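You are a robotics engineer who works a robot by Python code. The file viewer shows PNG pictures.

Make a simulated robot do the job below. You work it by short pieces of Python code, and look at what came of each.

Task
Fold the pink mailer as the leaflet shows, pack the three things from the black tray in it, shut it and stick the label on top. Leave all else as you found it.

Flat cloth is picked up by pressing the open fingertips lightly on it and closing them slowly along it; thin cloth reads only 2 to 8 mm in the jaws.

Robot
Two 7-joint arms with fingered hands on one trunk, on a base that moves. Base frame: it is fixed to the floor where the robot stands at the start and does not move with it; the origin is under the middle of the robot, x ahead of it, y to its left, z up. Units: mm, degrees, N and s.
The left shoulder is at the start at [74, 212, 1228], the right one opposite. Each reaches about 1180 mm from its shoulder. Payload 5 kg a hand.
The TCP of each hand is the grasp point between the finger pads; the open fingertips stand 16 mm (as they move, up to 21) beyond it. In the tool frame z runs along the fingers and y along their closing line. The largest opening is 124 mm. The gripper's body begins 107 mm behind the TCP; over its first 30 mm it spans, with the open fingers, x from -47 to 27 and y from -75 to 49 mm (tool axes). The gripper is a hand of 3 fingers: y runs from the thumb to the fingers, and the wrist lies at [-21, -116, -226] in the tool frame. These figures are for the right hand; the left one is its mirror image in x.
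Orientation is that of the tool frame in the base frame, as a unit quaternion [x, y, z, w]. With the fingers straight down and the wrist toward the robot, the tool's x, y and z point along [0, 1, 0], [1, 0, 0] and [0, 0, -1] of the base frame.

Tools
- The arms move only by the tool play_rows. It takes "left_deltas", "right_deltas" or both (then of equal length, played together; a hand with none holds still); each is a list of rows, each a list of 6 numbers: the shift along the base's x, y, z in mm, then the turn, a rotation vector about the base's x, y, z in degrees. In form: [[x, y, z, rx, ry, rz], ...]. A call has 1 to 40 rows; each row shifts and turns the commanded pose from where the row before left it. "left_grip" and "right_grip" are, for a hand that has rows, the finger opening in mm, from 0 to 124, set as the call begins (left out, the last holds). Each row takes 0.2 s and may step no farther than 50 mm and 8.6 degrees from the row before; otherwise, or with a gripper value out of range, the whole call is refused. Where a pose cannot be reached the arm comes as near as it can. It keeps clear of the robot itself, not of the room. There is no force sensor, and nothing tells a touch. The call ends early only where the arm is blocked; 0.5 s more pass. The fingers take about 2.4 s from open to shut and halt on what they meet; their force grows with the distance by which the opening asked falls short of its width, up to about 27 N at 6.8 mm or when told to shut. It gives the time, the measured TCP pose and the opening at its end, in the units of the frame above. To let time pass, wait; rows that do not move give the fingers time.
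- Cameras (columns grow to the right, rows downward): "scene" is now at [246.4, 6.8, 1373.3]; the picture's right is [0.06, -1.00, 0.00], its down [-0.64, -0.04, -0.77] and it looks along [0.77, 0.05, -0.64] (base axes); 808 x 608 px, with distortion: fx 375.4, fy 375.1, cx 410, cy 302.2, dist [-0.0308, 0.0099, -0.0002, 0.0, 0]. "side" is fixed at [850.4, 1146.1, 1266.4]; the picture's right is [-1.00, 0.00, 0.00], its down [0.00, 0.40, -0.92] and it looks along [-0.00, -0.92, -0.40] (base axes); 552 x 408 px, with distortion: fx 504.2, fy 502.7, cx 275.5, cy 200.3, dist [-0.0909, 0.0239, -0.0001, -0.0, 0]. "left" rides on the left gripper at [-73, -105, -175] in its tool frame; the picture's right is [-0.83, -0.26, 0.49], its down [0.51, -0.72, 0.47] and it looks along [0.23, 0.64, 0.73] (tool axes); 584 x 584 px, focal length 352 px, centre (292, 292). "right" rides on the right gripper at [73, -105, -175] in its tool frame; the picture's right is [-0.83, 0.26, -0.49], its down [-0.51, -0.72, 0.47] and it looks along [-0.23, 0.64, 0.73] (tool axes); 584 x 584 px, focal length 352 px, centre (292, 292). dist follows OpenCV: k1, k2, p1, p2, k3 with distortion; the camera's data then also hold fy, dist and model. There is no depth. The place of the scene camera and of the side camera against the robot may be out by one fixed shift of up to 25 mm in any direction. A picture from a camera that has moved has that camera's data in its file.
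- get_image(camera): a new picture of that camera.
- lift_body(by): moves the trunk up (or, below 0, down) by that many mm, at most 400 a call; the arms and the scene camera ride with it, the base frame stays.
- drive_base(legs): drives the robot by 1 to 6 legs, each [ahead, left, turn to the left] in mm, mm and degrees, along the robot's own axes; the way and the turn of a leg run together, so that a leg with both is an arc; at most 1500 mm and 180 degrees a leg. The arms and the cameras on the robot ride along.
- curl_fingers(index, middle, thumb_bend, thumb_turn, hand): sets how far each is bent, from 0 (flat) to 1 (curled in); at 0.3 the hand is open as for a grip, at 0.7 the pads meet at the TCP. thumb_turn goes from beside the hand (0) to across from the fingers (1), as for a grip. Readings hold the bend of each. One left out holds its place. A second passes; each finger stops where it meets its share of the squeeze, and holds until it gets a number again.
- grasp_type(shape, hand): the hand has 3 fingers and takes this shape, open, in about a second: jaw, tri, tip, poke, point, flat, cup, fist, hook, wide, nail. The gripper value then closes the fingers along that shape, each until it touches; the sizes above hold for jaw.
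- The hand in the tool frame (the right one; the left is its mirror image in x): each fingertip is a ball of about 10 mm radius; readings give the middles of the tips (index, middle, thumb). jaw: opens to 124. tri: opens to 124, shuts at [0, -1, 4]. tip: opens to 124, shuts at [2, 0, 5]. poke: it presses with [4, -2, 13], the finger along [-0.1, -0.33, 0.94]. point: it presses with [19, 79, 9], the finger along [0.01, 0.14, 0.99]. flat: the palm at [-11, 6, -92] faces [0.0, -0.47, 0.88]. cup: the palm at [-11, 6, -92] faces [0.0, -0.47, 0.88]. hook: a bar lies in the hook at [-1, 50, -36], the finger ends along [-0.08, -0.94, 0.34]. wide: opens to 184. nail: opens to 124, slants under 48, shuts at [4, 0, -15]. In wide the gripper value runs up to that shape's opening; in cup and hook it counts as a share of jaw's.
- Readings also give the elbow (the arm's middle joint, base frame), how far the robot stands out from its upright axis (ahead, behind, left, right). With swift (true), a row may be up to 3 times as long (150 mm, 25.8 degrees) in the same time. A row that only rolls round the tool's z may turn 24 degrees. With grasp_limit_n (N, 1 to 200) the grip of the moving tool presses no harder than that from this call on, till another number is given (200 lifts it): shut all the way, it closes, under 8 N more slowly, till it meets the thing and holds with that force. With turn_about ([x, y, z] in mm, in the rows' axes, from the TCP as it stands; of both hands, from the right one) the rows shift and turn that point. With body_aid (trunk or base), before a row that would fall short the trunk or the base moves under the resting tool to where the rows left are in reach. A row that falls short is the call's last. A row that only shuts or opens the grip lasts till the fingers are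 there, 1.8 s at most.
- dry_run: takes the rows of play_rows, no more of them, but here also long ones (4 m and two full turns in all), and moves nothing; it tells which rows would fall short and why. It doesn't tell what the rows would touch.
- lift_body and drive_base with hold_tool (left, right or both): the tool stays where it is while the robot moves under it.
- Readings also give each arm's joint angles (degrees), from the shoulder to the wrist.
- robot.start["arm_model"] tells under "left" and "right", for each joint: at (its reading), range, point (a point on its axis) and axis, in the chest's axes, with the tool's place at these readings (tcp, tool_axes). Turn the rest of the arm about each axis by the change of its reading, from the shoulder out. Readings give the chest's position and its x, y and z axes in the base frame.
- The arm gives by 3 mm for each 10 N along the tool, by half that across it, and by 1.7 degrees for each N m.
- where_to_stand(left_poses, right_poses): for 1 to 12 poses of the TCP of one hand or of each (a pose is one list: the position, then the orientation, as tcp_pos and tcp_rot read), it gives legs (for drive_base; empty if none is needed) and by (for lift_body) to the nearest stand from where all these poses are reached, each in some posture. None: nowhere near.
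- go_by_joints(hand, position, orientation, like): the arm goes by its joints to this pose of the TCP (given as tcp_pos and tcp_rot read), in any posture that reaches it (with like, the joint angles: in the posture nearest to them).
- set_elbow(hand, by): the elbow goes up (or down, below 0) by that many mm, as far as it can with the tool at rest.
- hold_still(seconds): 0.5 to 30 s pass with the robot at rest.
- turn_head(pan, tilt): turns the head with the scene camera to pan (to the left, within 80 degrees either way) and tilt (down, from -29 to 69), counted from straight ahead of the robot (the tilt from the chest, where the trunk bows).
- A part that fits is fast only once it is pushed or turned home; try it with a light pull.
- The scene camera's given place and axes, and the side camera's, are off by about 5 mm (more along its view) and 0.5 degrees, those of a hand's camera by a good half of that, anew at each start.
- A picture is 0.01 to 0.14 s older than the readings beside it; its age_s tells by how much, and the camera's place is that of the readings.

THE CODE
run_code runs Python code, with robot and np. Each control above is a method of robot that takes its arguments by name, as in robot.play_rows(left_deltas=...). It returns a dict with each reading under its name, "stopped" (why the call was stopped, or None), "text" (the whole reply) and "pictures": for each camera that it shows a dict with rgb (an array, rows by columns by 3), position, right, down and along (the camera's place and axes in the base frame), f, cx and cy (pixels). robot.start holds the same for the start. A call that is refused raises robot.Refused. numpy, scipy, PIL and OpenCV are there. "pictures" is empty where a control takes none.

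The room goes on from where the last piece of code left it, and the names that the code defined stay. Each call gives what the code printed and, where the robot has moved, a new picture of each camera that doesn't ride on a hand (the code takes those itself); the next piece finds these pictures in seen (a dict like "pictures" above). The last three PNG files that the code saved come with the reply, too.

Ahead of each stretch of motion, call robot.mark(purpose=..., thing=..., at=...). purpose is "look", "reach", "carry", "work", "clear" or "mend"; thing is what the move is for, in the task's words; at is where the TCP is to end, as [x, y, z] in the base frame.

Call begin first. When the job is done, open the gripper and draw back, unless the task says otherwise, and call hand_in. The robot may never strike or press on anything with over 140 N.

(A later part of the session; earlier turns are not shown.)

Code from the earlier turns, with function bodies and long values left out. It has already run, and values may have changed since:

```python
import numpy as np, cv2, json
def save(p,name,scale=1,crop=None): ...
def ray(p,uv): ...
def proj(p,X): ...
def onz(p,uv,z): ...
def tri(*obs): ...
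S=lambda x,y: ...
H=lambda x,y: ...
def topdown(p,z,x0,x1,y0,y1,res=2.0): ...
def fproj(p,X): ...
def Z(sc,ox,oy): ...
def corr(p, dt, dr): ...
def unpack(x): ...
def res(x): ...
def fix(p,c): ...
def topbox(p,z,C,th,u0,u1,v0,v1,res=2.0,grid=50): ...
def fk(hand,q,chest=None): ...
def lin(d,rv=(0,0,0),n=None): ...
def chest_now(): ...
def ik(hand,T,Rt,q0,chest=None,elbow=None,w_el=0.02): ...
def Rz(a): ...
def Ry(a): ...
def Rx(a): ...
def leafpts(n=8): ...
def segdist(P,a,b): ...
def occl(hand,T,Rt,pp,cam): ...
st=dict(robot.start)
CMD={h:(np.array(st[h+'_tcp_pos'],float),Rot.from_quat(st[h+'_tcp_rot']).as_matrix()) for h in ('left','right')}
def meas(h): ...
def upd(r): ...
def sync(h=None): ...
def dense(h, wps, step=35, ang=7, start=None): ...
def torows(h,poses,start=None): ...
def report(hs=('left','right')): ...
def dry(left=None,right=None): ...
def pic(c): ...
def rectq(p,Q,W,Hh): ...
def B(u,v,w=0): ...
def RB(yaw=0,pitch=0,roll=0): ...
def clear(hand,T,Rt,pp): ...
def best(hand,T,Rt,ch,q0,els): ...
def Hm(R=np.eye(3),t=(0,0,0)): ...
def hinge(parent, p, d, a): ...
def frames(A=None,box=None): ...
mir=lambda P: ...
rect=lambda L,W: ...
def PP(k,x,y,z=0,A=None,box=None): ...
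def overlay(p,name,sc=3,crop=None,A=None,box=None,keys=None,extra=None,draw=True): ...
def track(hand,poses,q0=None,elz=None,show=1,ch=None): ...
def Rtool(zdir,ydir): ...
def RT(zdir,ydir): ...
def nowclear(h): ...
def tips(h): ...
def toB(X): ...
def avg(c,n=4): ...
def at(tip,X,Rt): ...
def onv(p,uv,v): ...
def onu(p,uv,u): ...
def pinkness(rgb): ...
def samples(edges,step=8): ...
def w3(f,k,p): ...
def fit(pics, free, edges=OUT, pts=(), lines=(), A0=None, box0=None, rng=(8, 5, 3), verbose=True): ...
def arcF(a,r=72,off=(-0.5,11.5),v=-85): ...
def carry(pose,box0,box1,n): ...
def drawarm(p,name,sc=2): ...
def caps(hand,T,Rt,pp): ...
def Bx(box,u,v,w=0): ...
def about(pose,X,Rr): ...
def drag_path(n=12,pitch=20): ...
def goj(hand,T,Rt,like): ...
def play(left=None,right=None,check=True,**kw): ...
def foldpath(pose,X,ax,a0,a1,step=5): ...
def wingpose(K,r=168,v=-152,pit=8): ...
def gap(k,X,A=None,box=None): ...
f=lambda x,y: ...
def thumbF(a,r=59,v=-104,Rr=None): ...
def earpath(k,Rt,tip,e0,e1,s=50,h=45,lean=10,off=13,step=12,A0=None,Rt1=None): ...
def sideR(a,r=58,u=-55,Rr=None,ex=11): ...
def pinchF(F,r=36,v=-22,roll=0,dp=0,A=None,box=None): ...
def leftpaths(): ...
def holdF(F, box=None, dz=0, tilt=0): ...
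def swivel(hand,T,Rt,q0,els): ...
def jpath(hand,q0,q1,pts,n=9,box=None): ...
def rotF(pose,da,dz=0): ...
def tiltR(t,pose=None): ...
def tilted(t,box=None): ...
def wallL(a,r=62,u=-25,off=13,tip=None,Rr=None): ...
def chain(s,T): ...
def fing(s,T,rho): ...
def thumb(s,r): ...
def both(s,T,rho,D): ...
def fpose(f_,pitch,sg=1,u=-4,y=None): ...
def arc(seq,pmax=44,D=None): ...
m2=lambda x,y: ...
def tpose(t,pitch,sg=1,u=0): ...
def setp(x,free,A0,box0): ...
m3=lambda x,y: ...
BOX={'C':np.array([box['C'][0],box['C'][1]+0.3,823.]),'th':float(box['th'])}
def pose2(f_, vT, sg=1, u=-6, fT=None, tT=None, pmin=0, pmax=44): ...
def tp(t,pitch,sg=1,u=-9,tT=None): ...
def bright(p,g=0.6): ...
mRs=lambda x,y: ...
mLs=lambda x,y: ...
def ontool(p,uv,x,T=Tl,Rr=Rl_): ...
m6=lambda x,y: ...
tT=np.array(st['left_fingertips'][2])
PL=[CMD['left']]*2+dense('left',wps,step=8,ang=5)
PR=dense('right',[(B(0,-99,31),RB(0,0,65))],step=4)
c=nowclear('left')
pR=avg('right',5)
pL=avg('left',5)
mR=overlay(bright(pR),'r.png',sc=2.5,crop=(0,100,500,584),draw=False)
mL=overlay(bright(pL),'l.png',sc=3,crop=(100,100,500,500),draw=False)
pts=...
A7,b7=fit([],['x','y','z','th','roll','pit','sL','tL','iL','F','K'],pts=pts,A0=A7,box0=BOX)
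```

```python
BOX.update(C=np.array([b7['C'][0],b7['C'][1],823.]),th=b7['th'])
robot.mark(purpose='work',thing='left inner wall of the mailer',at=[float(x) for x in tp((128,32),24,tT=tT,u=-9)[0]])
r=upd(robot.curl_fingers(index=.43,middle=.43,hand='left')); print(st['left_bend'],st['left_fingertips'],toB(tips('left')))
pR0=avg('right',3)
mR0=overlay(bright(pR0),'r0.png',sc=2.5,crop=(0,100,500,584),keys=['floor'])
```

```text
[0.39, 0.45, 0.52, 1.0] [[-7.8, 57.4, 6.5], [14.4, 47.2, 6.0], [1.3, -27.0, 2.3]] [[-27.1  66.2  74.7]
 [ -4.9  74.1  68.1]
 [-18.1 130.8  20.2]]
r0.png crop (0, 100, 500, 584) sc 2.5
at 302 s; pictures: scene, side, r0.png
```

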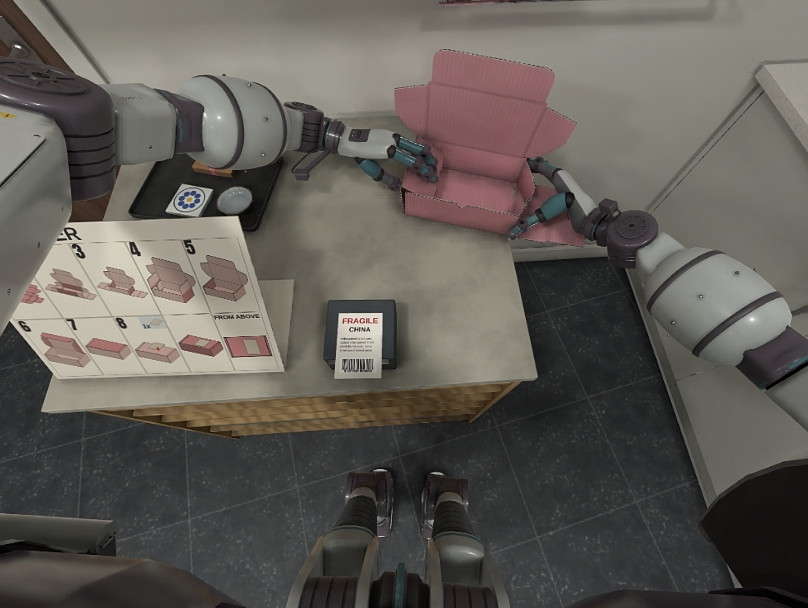

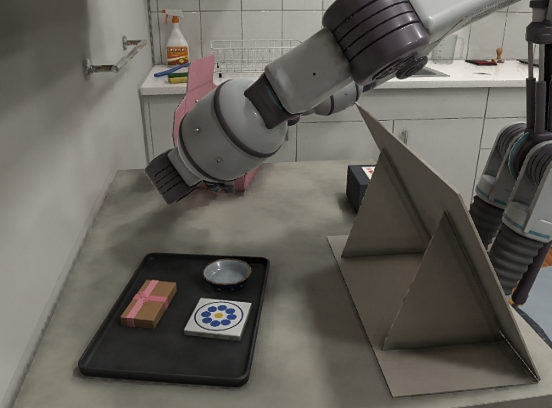

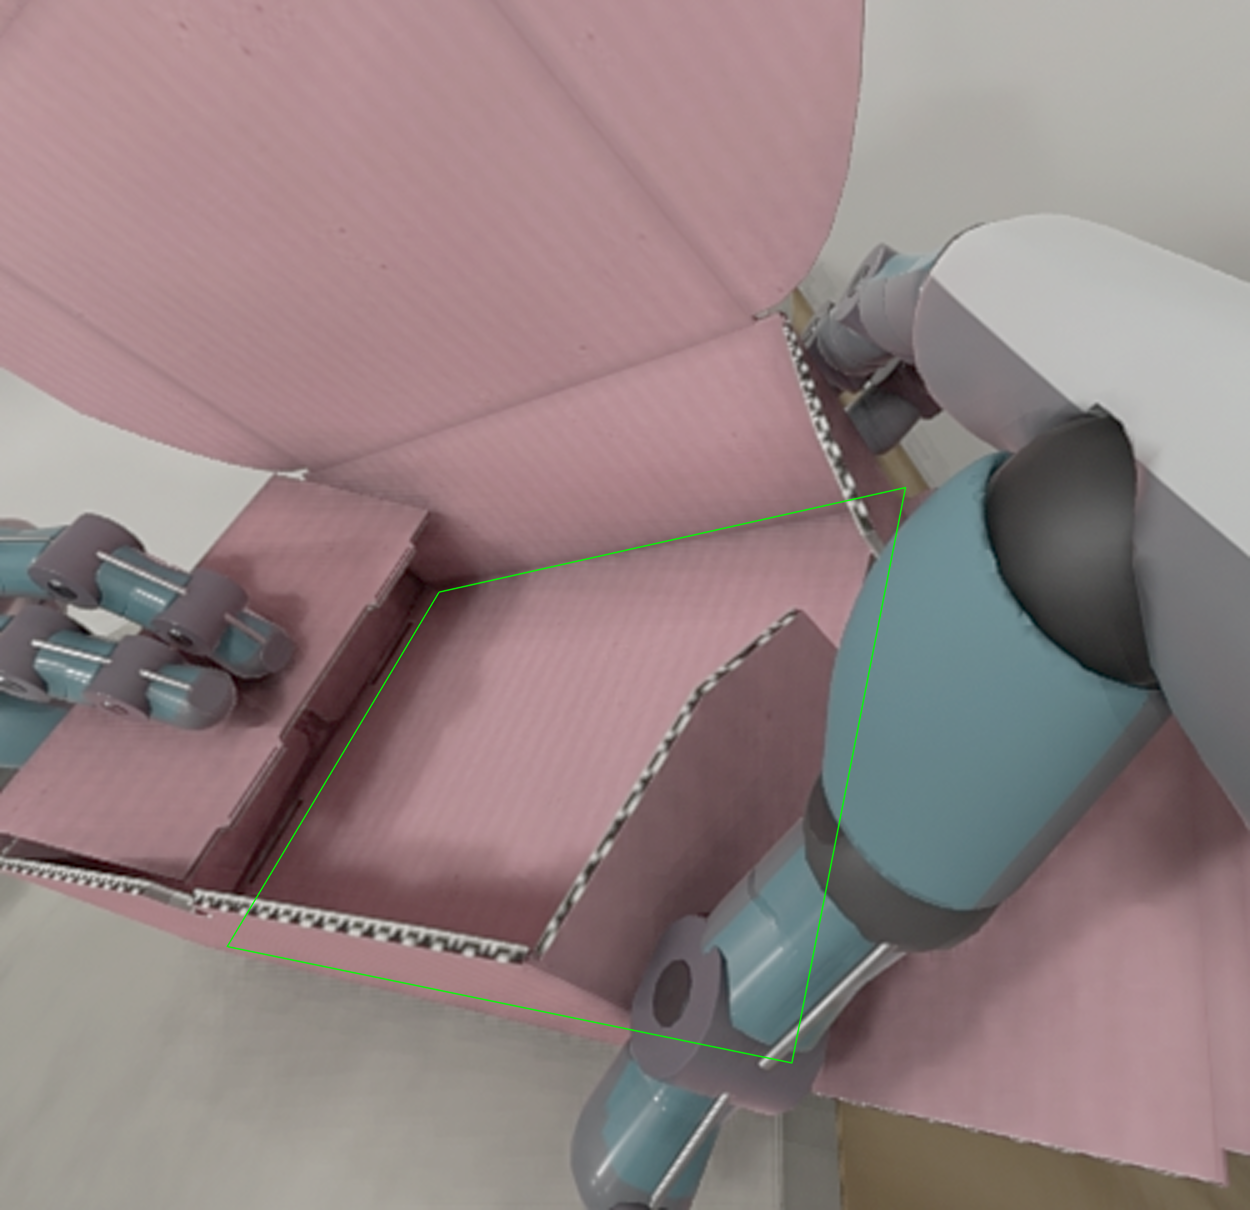

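```python
tT=np.array(st['left_fingertips'][2])
P=dense('left',[tp((126,29),28,tT=tT,u=-6)],step=5,ang=4)
r=play(left=P,grasp_limit_n=200); print(toB(tips('left')),st['left_bend'],nowclear('left'))
r=upd(robot.curl_fingers(index=.55,middle=.55,hand='left')); print(st['left_bend'],st['left_fingertips'],toB(tips('left')))
pR=avg('right',5); pL=avg('left',5)
mR=overlay(bright(pR),'r.png',sc=2.5,crop=(0,100,500,584),draw=False)
mL=overlay(bright(pL),'l.png',sc=3,crop=(100,100,500,500),draw=False)
```

```text
left tcp [986.3  30.  865. ] err [-3.4  1.6 -1.7] [-0.1  0.3 -0. ] grip 62.2 elbow [735.0, 414.7, 1276.0] q [87.0, 26.1, -122.0, 63.0, 2.4, 54.2, 61.1]
[[-18.7  57.3  59.7]
 [  5.3  56.3  62. ]
 [-10.3 126.   27.6]] [0.43, 0.43, 0.59, 1.0] {'leaf': (118, 'fore')}
[0.58, 0.55, 0.59, 1.0] [[-7.2, 28.2, 4.6], [15.8, 33.5, 5.3], [0.7, -25.9, 2.5]] [[-17.8  77.5  51.6]
 [  5.2  72.5  53.4]
 [-10.  126.3  28. ]]
r.png crop (0, 100, 500, 584) sc 2.5
l.png crop (100, 100, 500, 500) sc 3
at 305 s; pictures: scene, side, r.png, l.png
```

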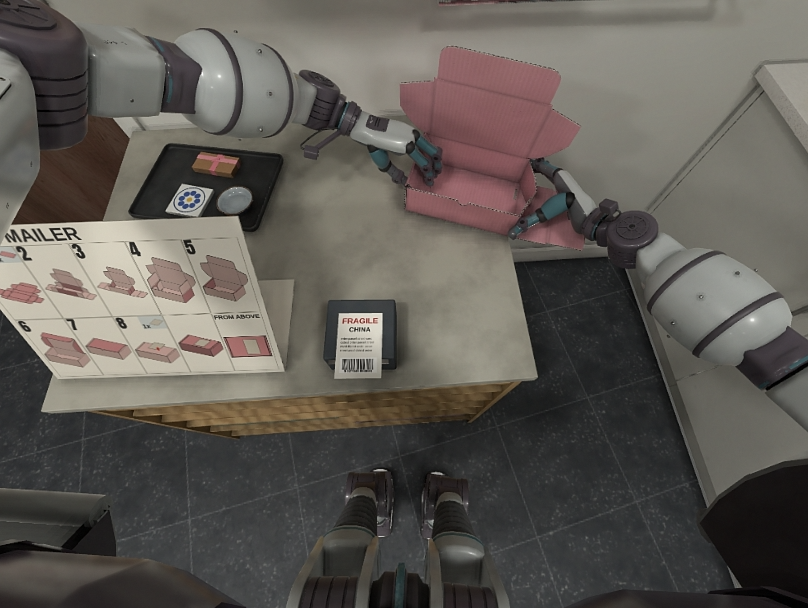

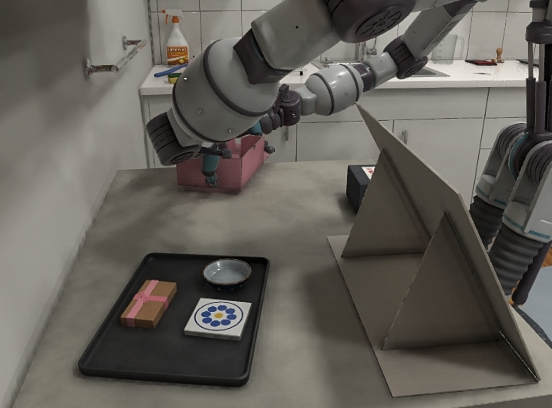

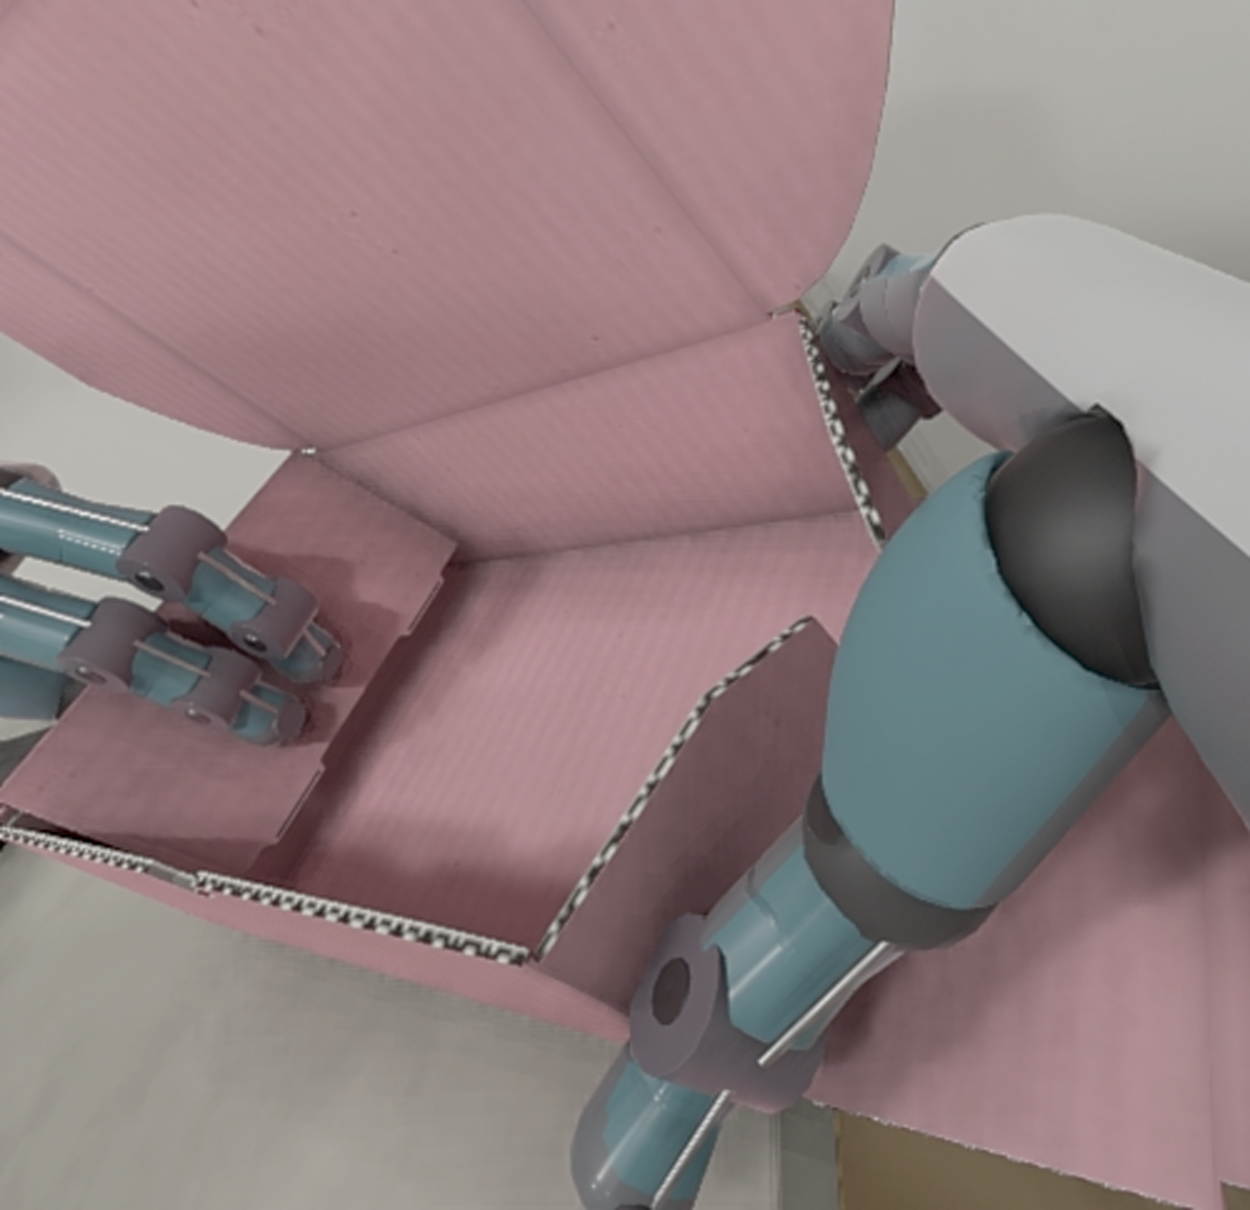

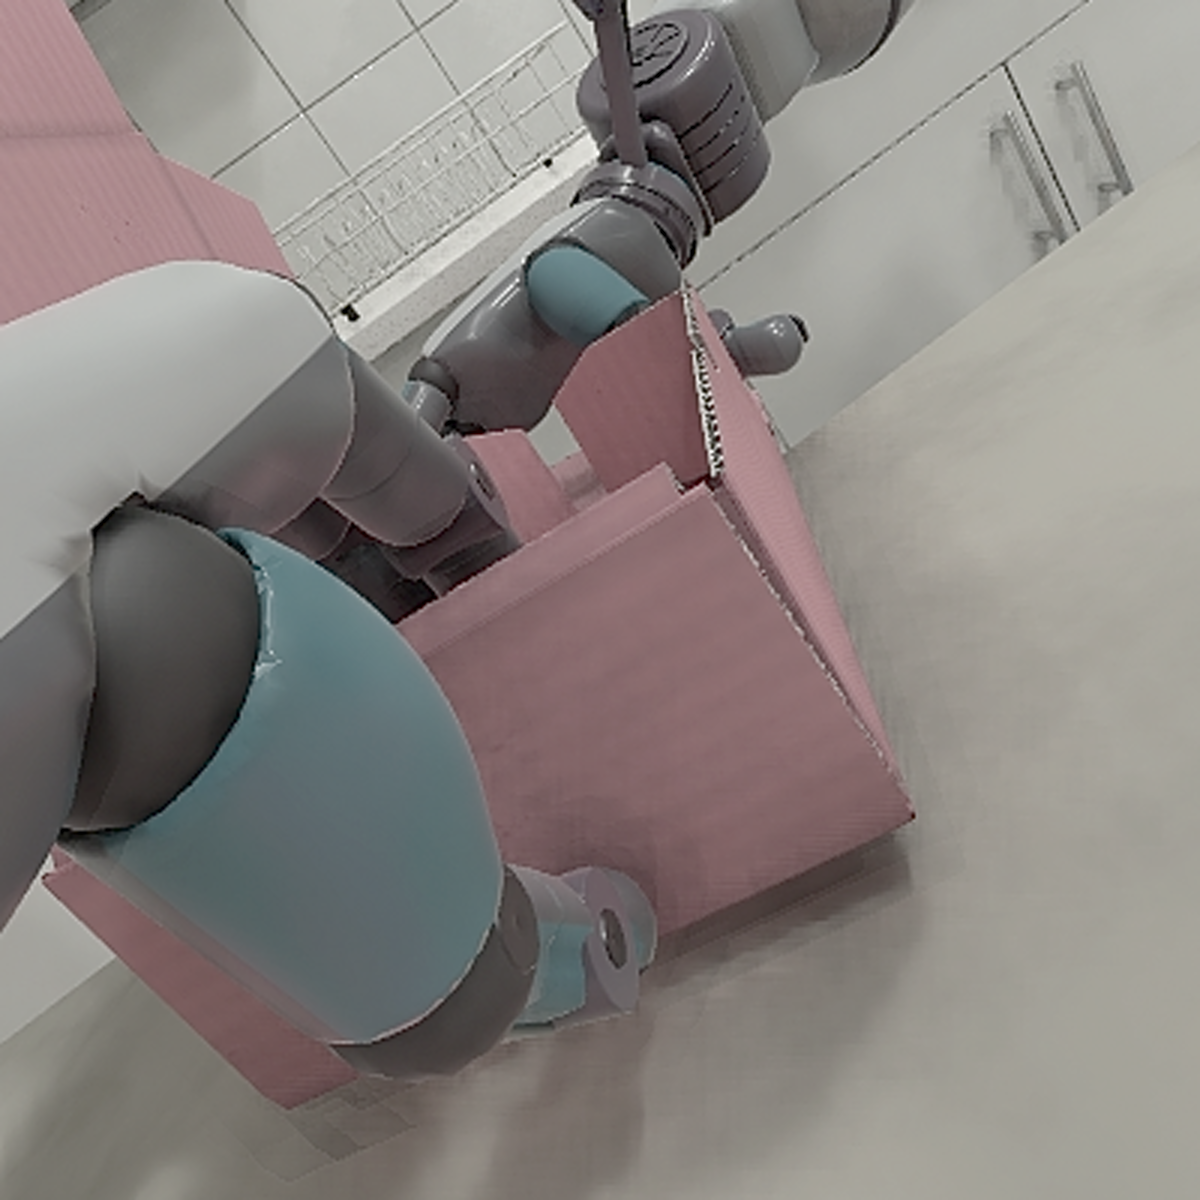

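```python
pts=[(pR,'K',(74.5,-116),mR(800,312)),(pR,'F',(74.5,116),mR(532,960)),
(pR,'iL',(0,-73),mR(298,453)),(pR,'iL',(73,-71.5),mR(458,545)),(pR,'iL',(76,-53),mR(444,582)),(pR,'iL',(76,53),mR(278,840)),(pR,'iL',(76,27),mR(324,768)),(pR,'lid',(0,-107),mR(772,315)),(pR,'lid',(0,107),mR(313,450)),
(pL,'sL',(0,77.5),mL(912,816)),(pL,'sL',(76,77.5),mL(704,484)),(pL,'sL',(0,-77.5),mL(288,1108)),(pL,'sL',(76,-77.5),mL(45,877)),(pL,'F',(74.5,116),mL(686,286)),(pL,'F',(74.5,-116),mL(716,476)),(pL,'iL',(0,73),mL(665,464)),(pL,'tL',(0,73),mL(682,494))]
A7,b7=fit([],['x','y','z','th','roll','pit','sL','tL','iL','F','K'],pts=pts,A0=A7,box0=b7)
print(b7['roll'],b7['pit'])
for k,x,y in (('floor',-77,118.5),('floor',77,118.5),('floor',-77,-118.5),('floor',77,-118.5),('sL',76,0),('iL',0,0),('iL',73,0),('F',74.5,116),('K',74.5,-116)): print(k,x,y,toB(PP(k,x,y,0,A7,b7)))
print(toB(tips('left')),toB(tips('right')))
```

```text
pose [981.7 -76.8 826.9] -11.6 {'sL': 89.2, 'tL': 49.4, 'iL': 99.1, 'F': 87.1, 'K': 88.8} rms 0.29 []
3.6113050214879356 0.38267171654070314
floor -77 118.5 [-70.4 119.3  11.9]
floor 77 118.5 [ 83.5 113.5  10.8]
floor -77 -118.5 [ -79.5 -117.    -3.1]
floor 77 -118.5 [  74.4 -122.9   -4.1]
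sL 76 0 [  6.9 112.7  87.3]
iL 0 0 [  6.8 107.6  91.2]
iL 73 0 [ 5.  72.5 27.2]
F 74.5 116 [ -82.8 -119.1   71.4]
K 74.5 -116 [  76.4 -125.2   70.4]
[[-17.8  77.5  51.6]
 [  5.2  72.5  53.4]
 [-10.  126.3  28. ]] [[  85.2 -106.9   41.4]
 [  85.5 -116.    18.8]
 [ -99.5 -115.3   34.6]]
at 305 s; pictures: none, as the robot has not moved
```

```python
BOX.update(C=np.array([b7['C'][0],b7['C'][1],823.]),th=-11.3)
tT=np.array(st['left_fingertips'][2]); print(toB(tips('left')),toB(CMD['left'][0]+CMD['left'][1]@tT))
P=dense('left',[tp((127,19),18,tT=tT,u=-11)],step=3,ang=3)
robot.mark(purpose='work',thing='left inner wall of the mailer',at=[float(x) for x in P[-1][0]])
r=play(left=P); print(toB(tips('left')),st['left_bend'])
r=play(right=[CMD['right']],grasp_limit_n=15); print(st['right_grip_width'])
r=upd(robot.curl_fingers(index=.8,middle=.8,hand='left')); print(st['left_bend'],st['left_fingertips'],toB(tips('left')))
pR=avg('right',5); pL=avg('left',5)
mR=overlay(bright(pR),'r.png',sc=5,crop=(0,260,260,500),draw=False)
mL=overlay(bright(pL),'l.png',sc=3,crop=(100,100,500,500),draw=False)
```

```text
[[-22.4  78.6  51.6]
 [  0.8  74.4  53.4]
 [-16.3 127.6  28. ]] [-12.8 126.4  29.3]
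left tcp [987.3  29.6 852. ] err [-3.2  2.9 -0.4] [-0.2 -0.3  0.1] grip 45.1 elbow [749.8, 396.1, 1298.9] q [91.2, 23.1, -127.6, 64.8, -2.6, 48.9, 65.6]
[[-23.6  71.3  34.1]
 [  0.1  73.9  34.8]
 [-14.7 129.2  18.6]] [0.55, 0.56, 0.59, 1.0]
right tcp [ 961.  -174.1  853.4] err [ 1.9 -0.3 -0.6] [ 0.1 -0.2  0. ] grip 167.2 elbow [422.6, -536.6, 1064.1] q [23.7, 48.6, -40.2, 90.9, 116.0, -14.4, 2.8]
167.2
[0.73, 0.6, 0.6, 1.0] [[-8.7, 4.4, -1.8], [16.9, 23.9, 5.7], [2.3, -27.3, 3.1]] [[-24.1 100.3  31.2]
 [  1.6  79.5  30.2]
 [-13.1 129.   16.9]]
r.png crop (0, 260, 260, 500) sc 5
l.png crop (100, 100, 500, 500) sc 3
at 308 s; pictures: scene, side, r.png, l.png
```

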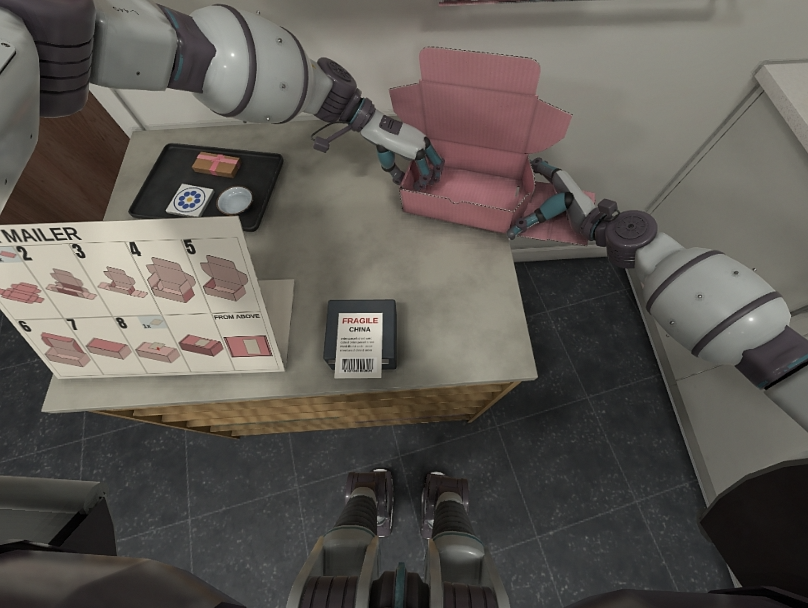

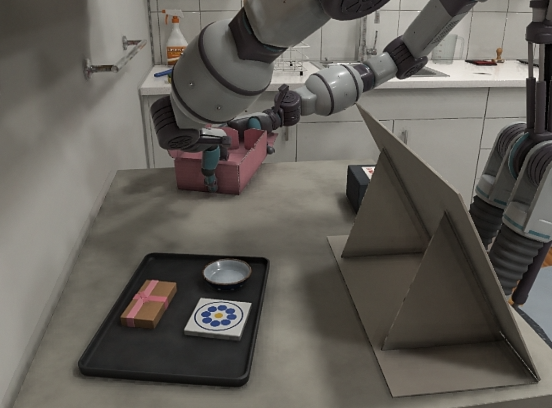

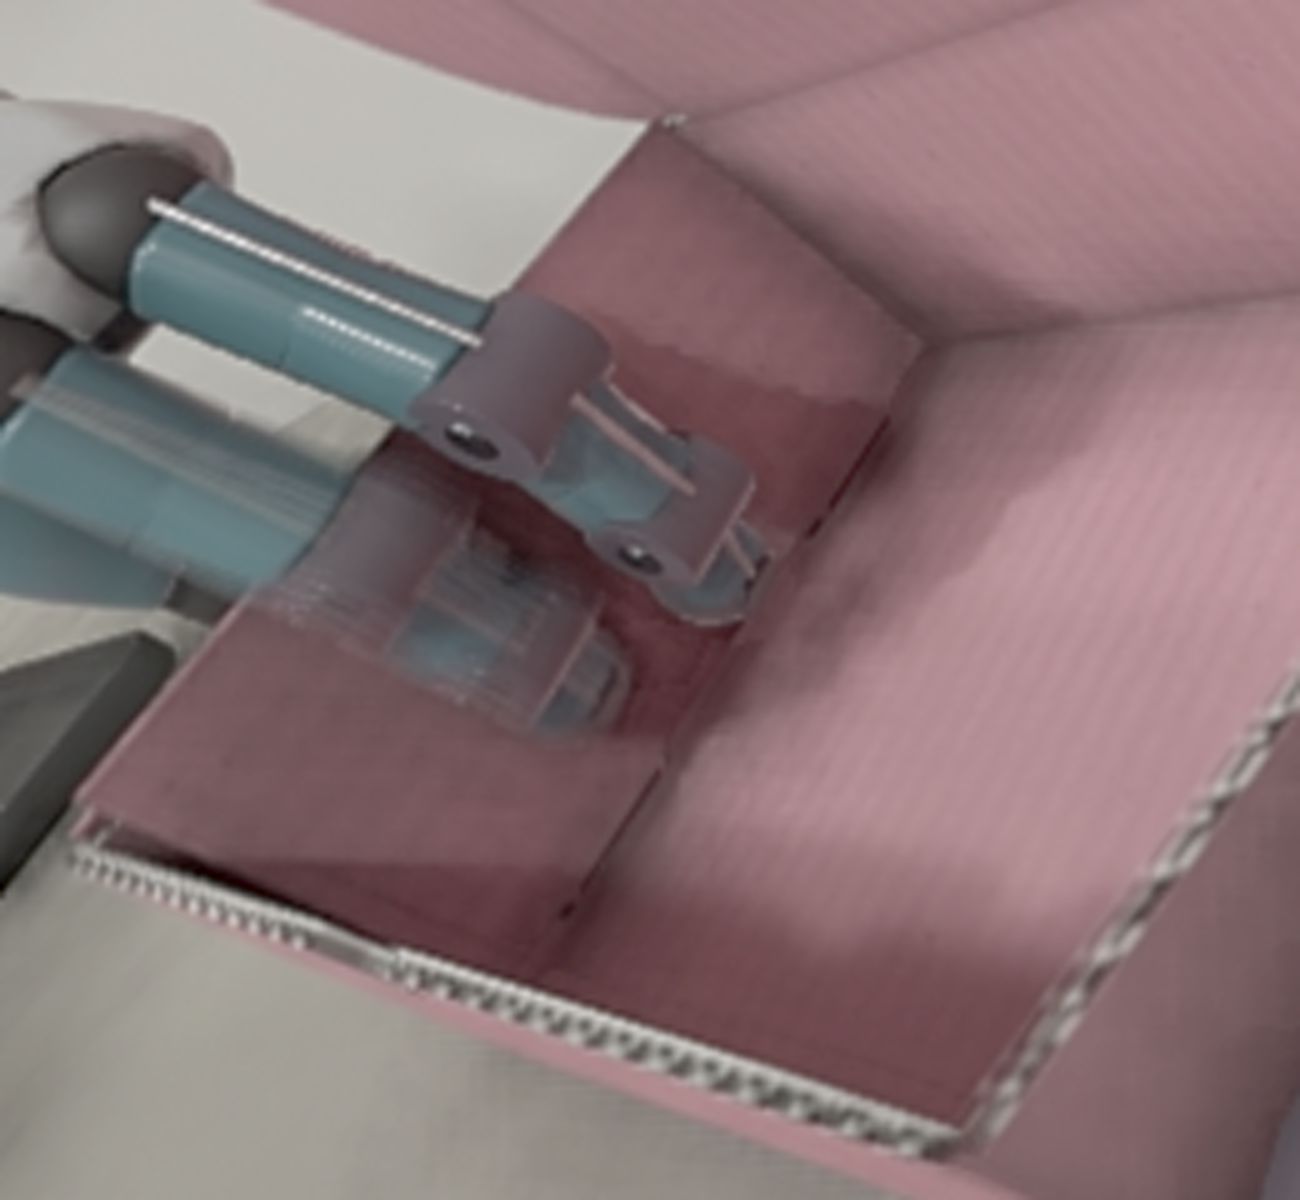

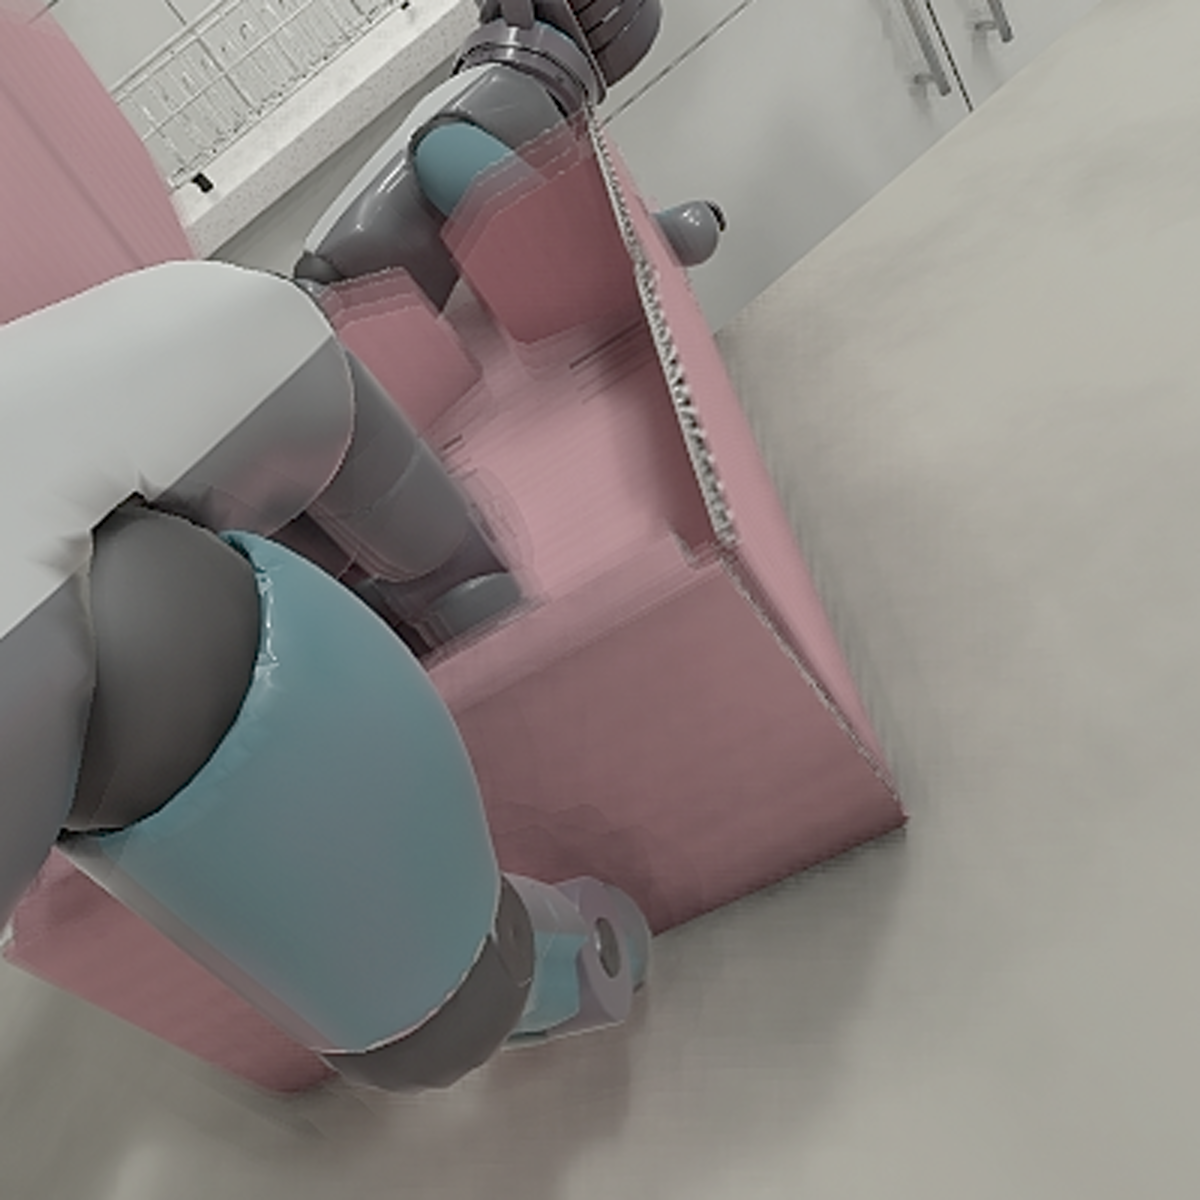

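```python
tT=np.array([1.5,-26.5,2.8])
P=dense('left',[tp((127,18),-4,tT=tT,u=-11)],step=4,ang=4)
r=play(left=P); print(toB(tips('left')),st['left_bend'])
r=upd(robot.curl_fingers(middle=.8,hand='left')); print(st['left_bend'],st['left_fingertips'],toB(tips('left')))
r=upd(robot.hold_still(seconds=0.5)); print(st['left_bend'],st['left_fingertips'],toB(tips('left')),st['right_grip_width'])
pR=avg('right',5); pL=avg('left',5)
mR=overlay(bright(pR),'r.png',sc=5,crop=(0,260,260,500),draw=False)
mL=overlay(bright(pL),'l.png',sc=3.5,crop=(100,50,450,430),draw=False)
```

```text
left tcp [986.8  25.8 844.4] err [-2.3  1.7  2.5] [ 0.  -0.2  0.2] grip 15.1 elbow [770.6, 340.6, 1361.8] q [99.3, 16.4, -135.4, 71.4, -24.0, 37.3, 90.4]
[[-22.9 104.5  29.6]
 [  0.7  79.2  14.1]
 [-12.6 131.8  21.3]] [0.76, 0.61, 0.6, 1.0]
[0.76, 0.72, 0.6, 1.0] [[-7.2, -5.0, -9.2], [15.2, 7.8, 0.2], [3.3, -29.9, 3.1]] [[-22.6 107.6  28.6]
 [ -0.2  95.6  18.2]
 [-12.2 133.4  18.3]]
[0.76, 0.72, 0.6, 1.0] [[-7.2, -5.0, -9.2], [15.2, 7.8, 0.2], [3.3, -29.9, 3.1]] [[-22.6 107.6  28.6]
 [ -0.2  95.6  18.2]
 [-12.2 133.4  18.3]] 155.2
r.png crop (0, 260, 260, 500) sc 5
l.png crop (100, 50, 450, 430) sc 3.5
at 312 s; pictures: scene, side, r.png, l.png
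```

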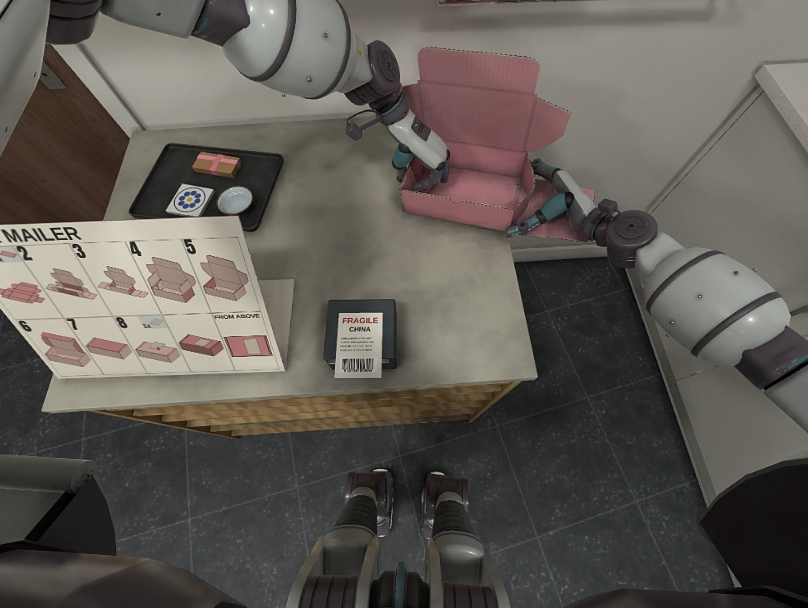

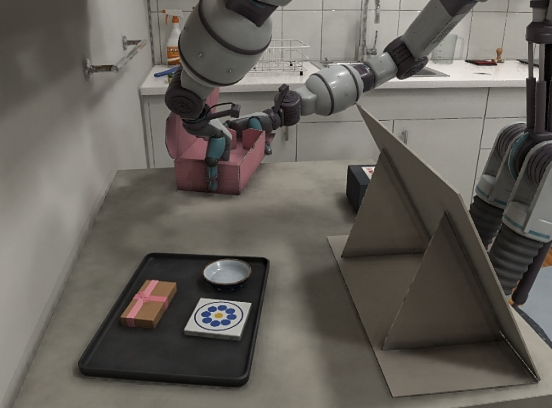

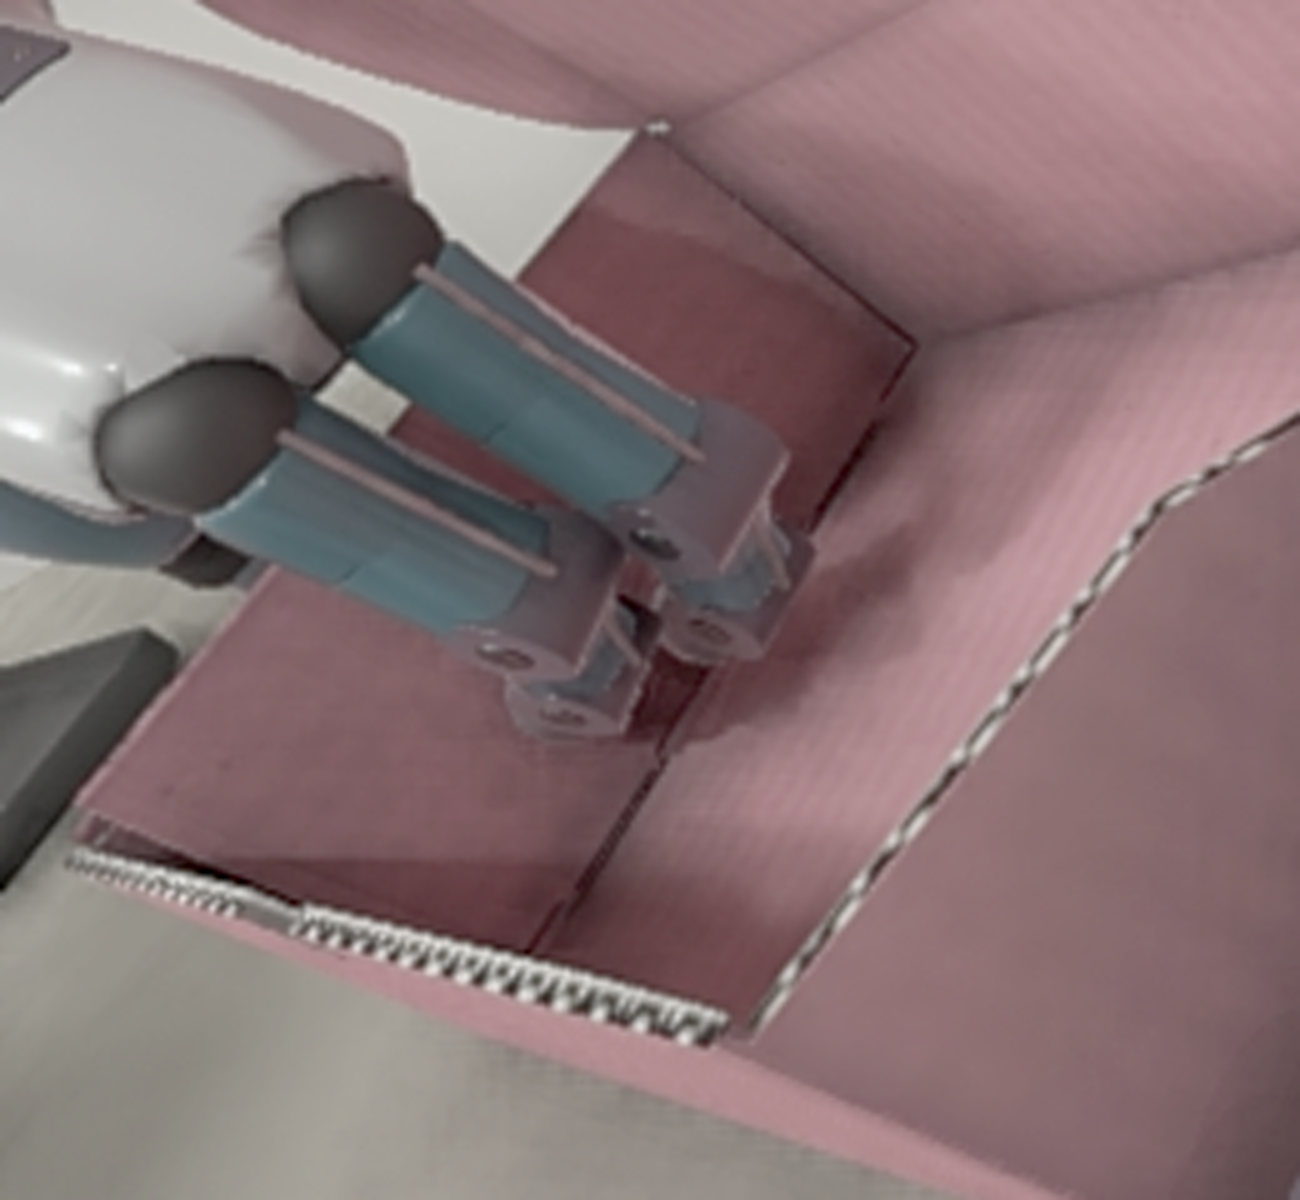

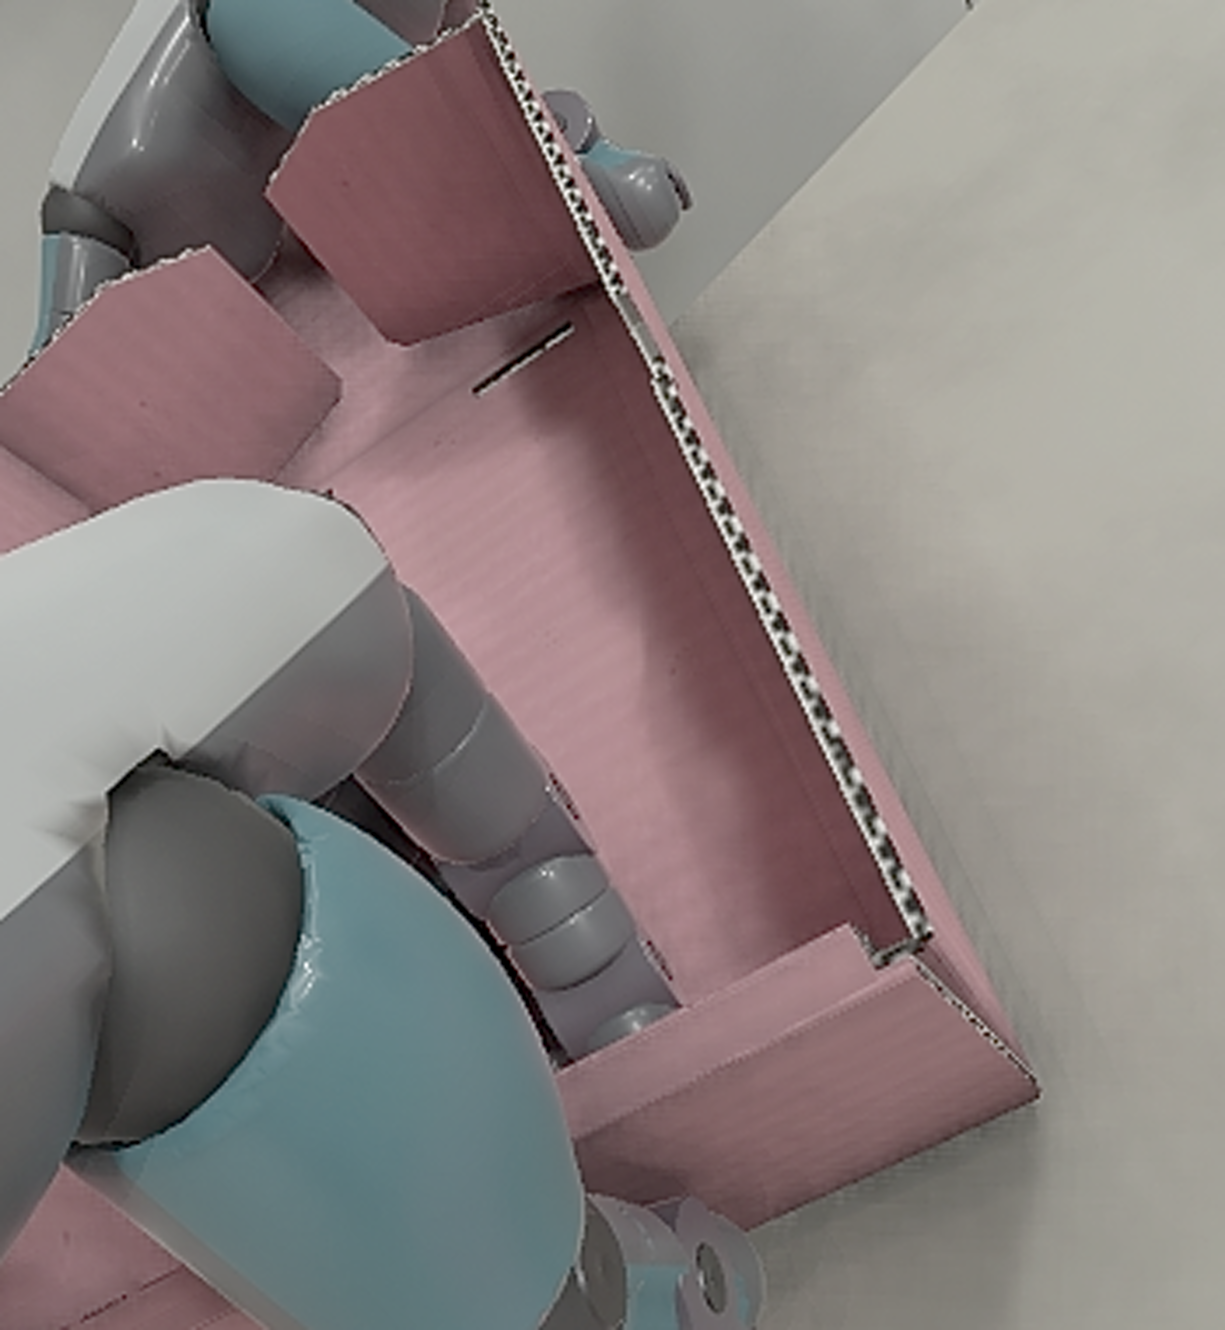

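```python
pR=avg('right',8)
pts=[(pR,'F',(74.5,116),mR(735,1030)),(pR,'F',(74.5,-116),mR(68,858)),
(pR,'iL',(0,-73),mR(644,130)),(pR,'iL',(73,-71.5),mR(910,347)),(pR,'iL',(0,73),mR(80,805)),(pR,'lid',(0,107),mR(668,125)),(pR,'floor',(55,112),mR(880,425)),(pR,'floor',(-55,112),mR(561,920)),
(pL,'sL',(0,77.5),mL(1037,1092)),(pL,'sL',(76,77.5),mL(912,958)),(pL,'F',(74.5,116),mL(484,10)),(pL,'F',(74.5,-116),mL(925,935)),(pL,'iL',(0,73),mL(850,925)),(pL,'tL',(0,73),mL(876,968)),(pL,'floor',(-55,-112),mL(572,325)),(pL,'floor',(-25,-112),mL(474,393)),(pL,'floor',(25,-112),mL(332,492))]
A8,b8=fit([],['x','y','z','th','roll','pit','sL','tL','iL','F','K'],pts=pts,A0=A7,box0=b7)
print(b8['roll'],b8['pit'])
Hi=np.linalg.inv(frames(A8,b8)['floor'])
for k,x,y in (('sL',76,0),('iL',0,0),('iL',73,0),('iL',76,0)): print(k,x,y,(Hi@np.r_[PP(k,x,y,0,A8,b8),1])[:3])
for k,x,y in (('floor',-77,118.5),('floor',77,118.5),('floor',-77,-118.5),('floor',77,-118.5)): print(k,x,y,toB(PP(k,x,y,0,A8,b8)))
print(gap('floor',tips('left'),A8,b8))
overlay(bright(pR,.5),'r.png',sc=16,crop=(95,385,155,460),draw=False)
overlay(bright(pR,.5),'r2.png',sc=16,crop=(145,315,205,380),draw=False)
```

```text
pose [980.5 -73.4 833.9] -13.78 {'sL': 91.0, 'tL': 68.9, 'iL': 107.7, 'F': 88.3, 'K': 90.0} rms 0.27 []
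-5.020276178041494 -0.18522089731942776
sL 76 0 [  0.  117.1  76. ]
iL 0 0 [  0.  111.   78.2]
iL 73 0 [  0.  108.    5.3]
iL 76 0 [  0.  107.9   2.3]
floor -77 118.5 [-73.7 124.3   0.2]
floor 77 118.5 [ 80.1 117.7   0.7]
floor -77 -118.5 [ -84.  -111.5   21. ]
floor 77 -118.5 [  69.9 -118.2   21.5]
[[-25.1 101.6  26.8]
 [ -2.2  91.5  15.4]
 [-15.8 128.6  18.8]]
r.png crop (95, 385, 155, 460) sc 16
r2.png crop (145, 315, 205, 380) sc 16
at 312 s; pictures: r.png, r2.png
```

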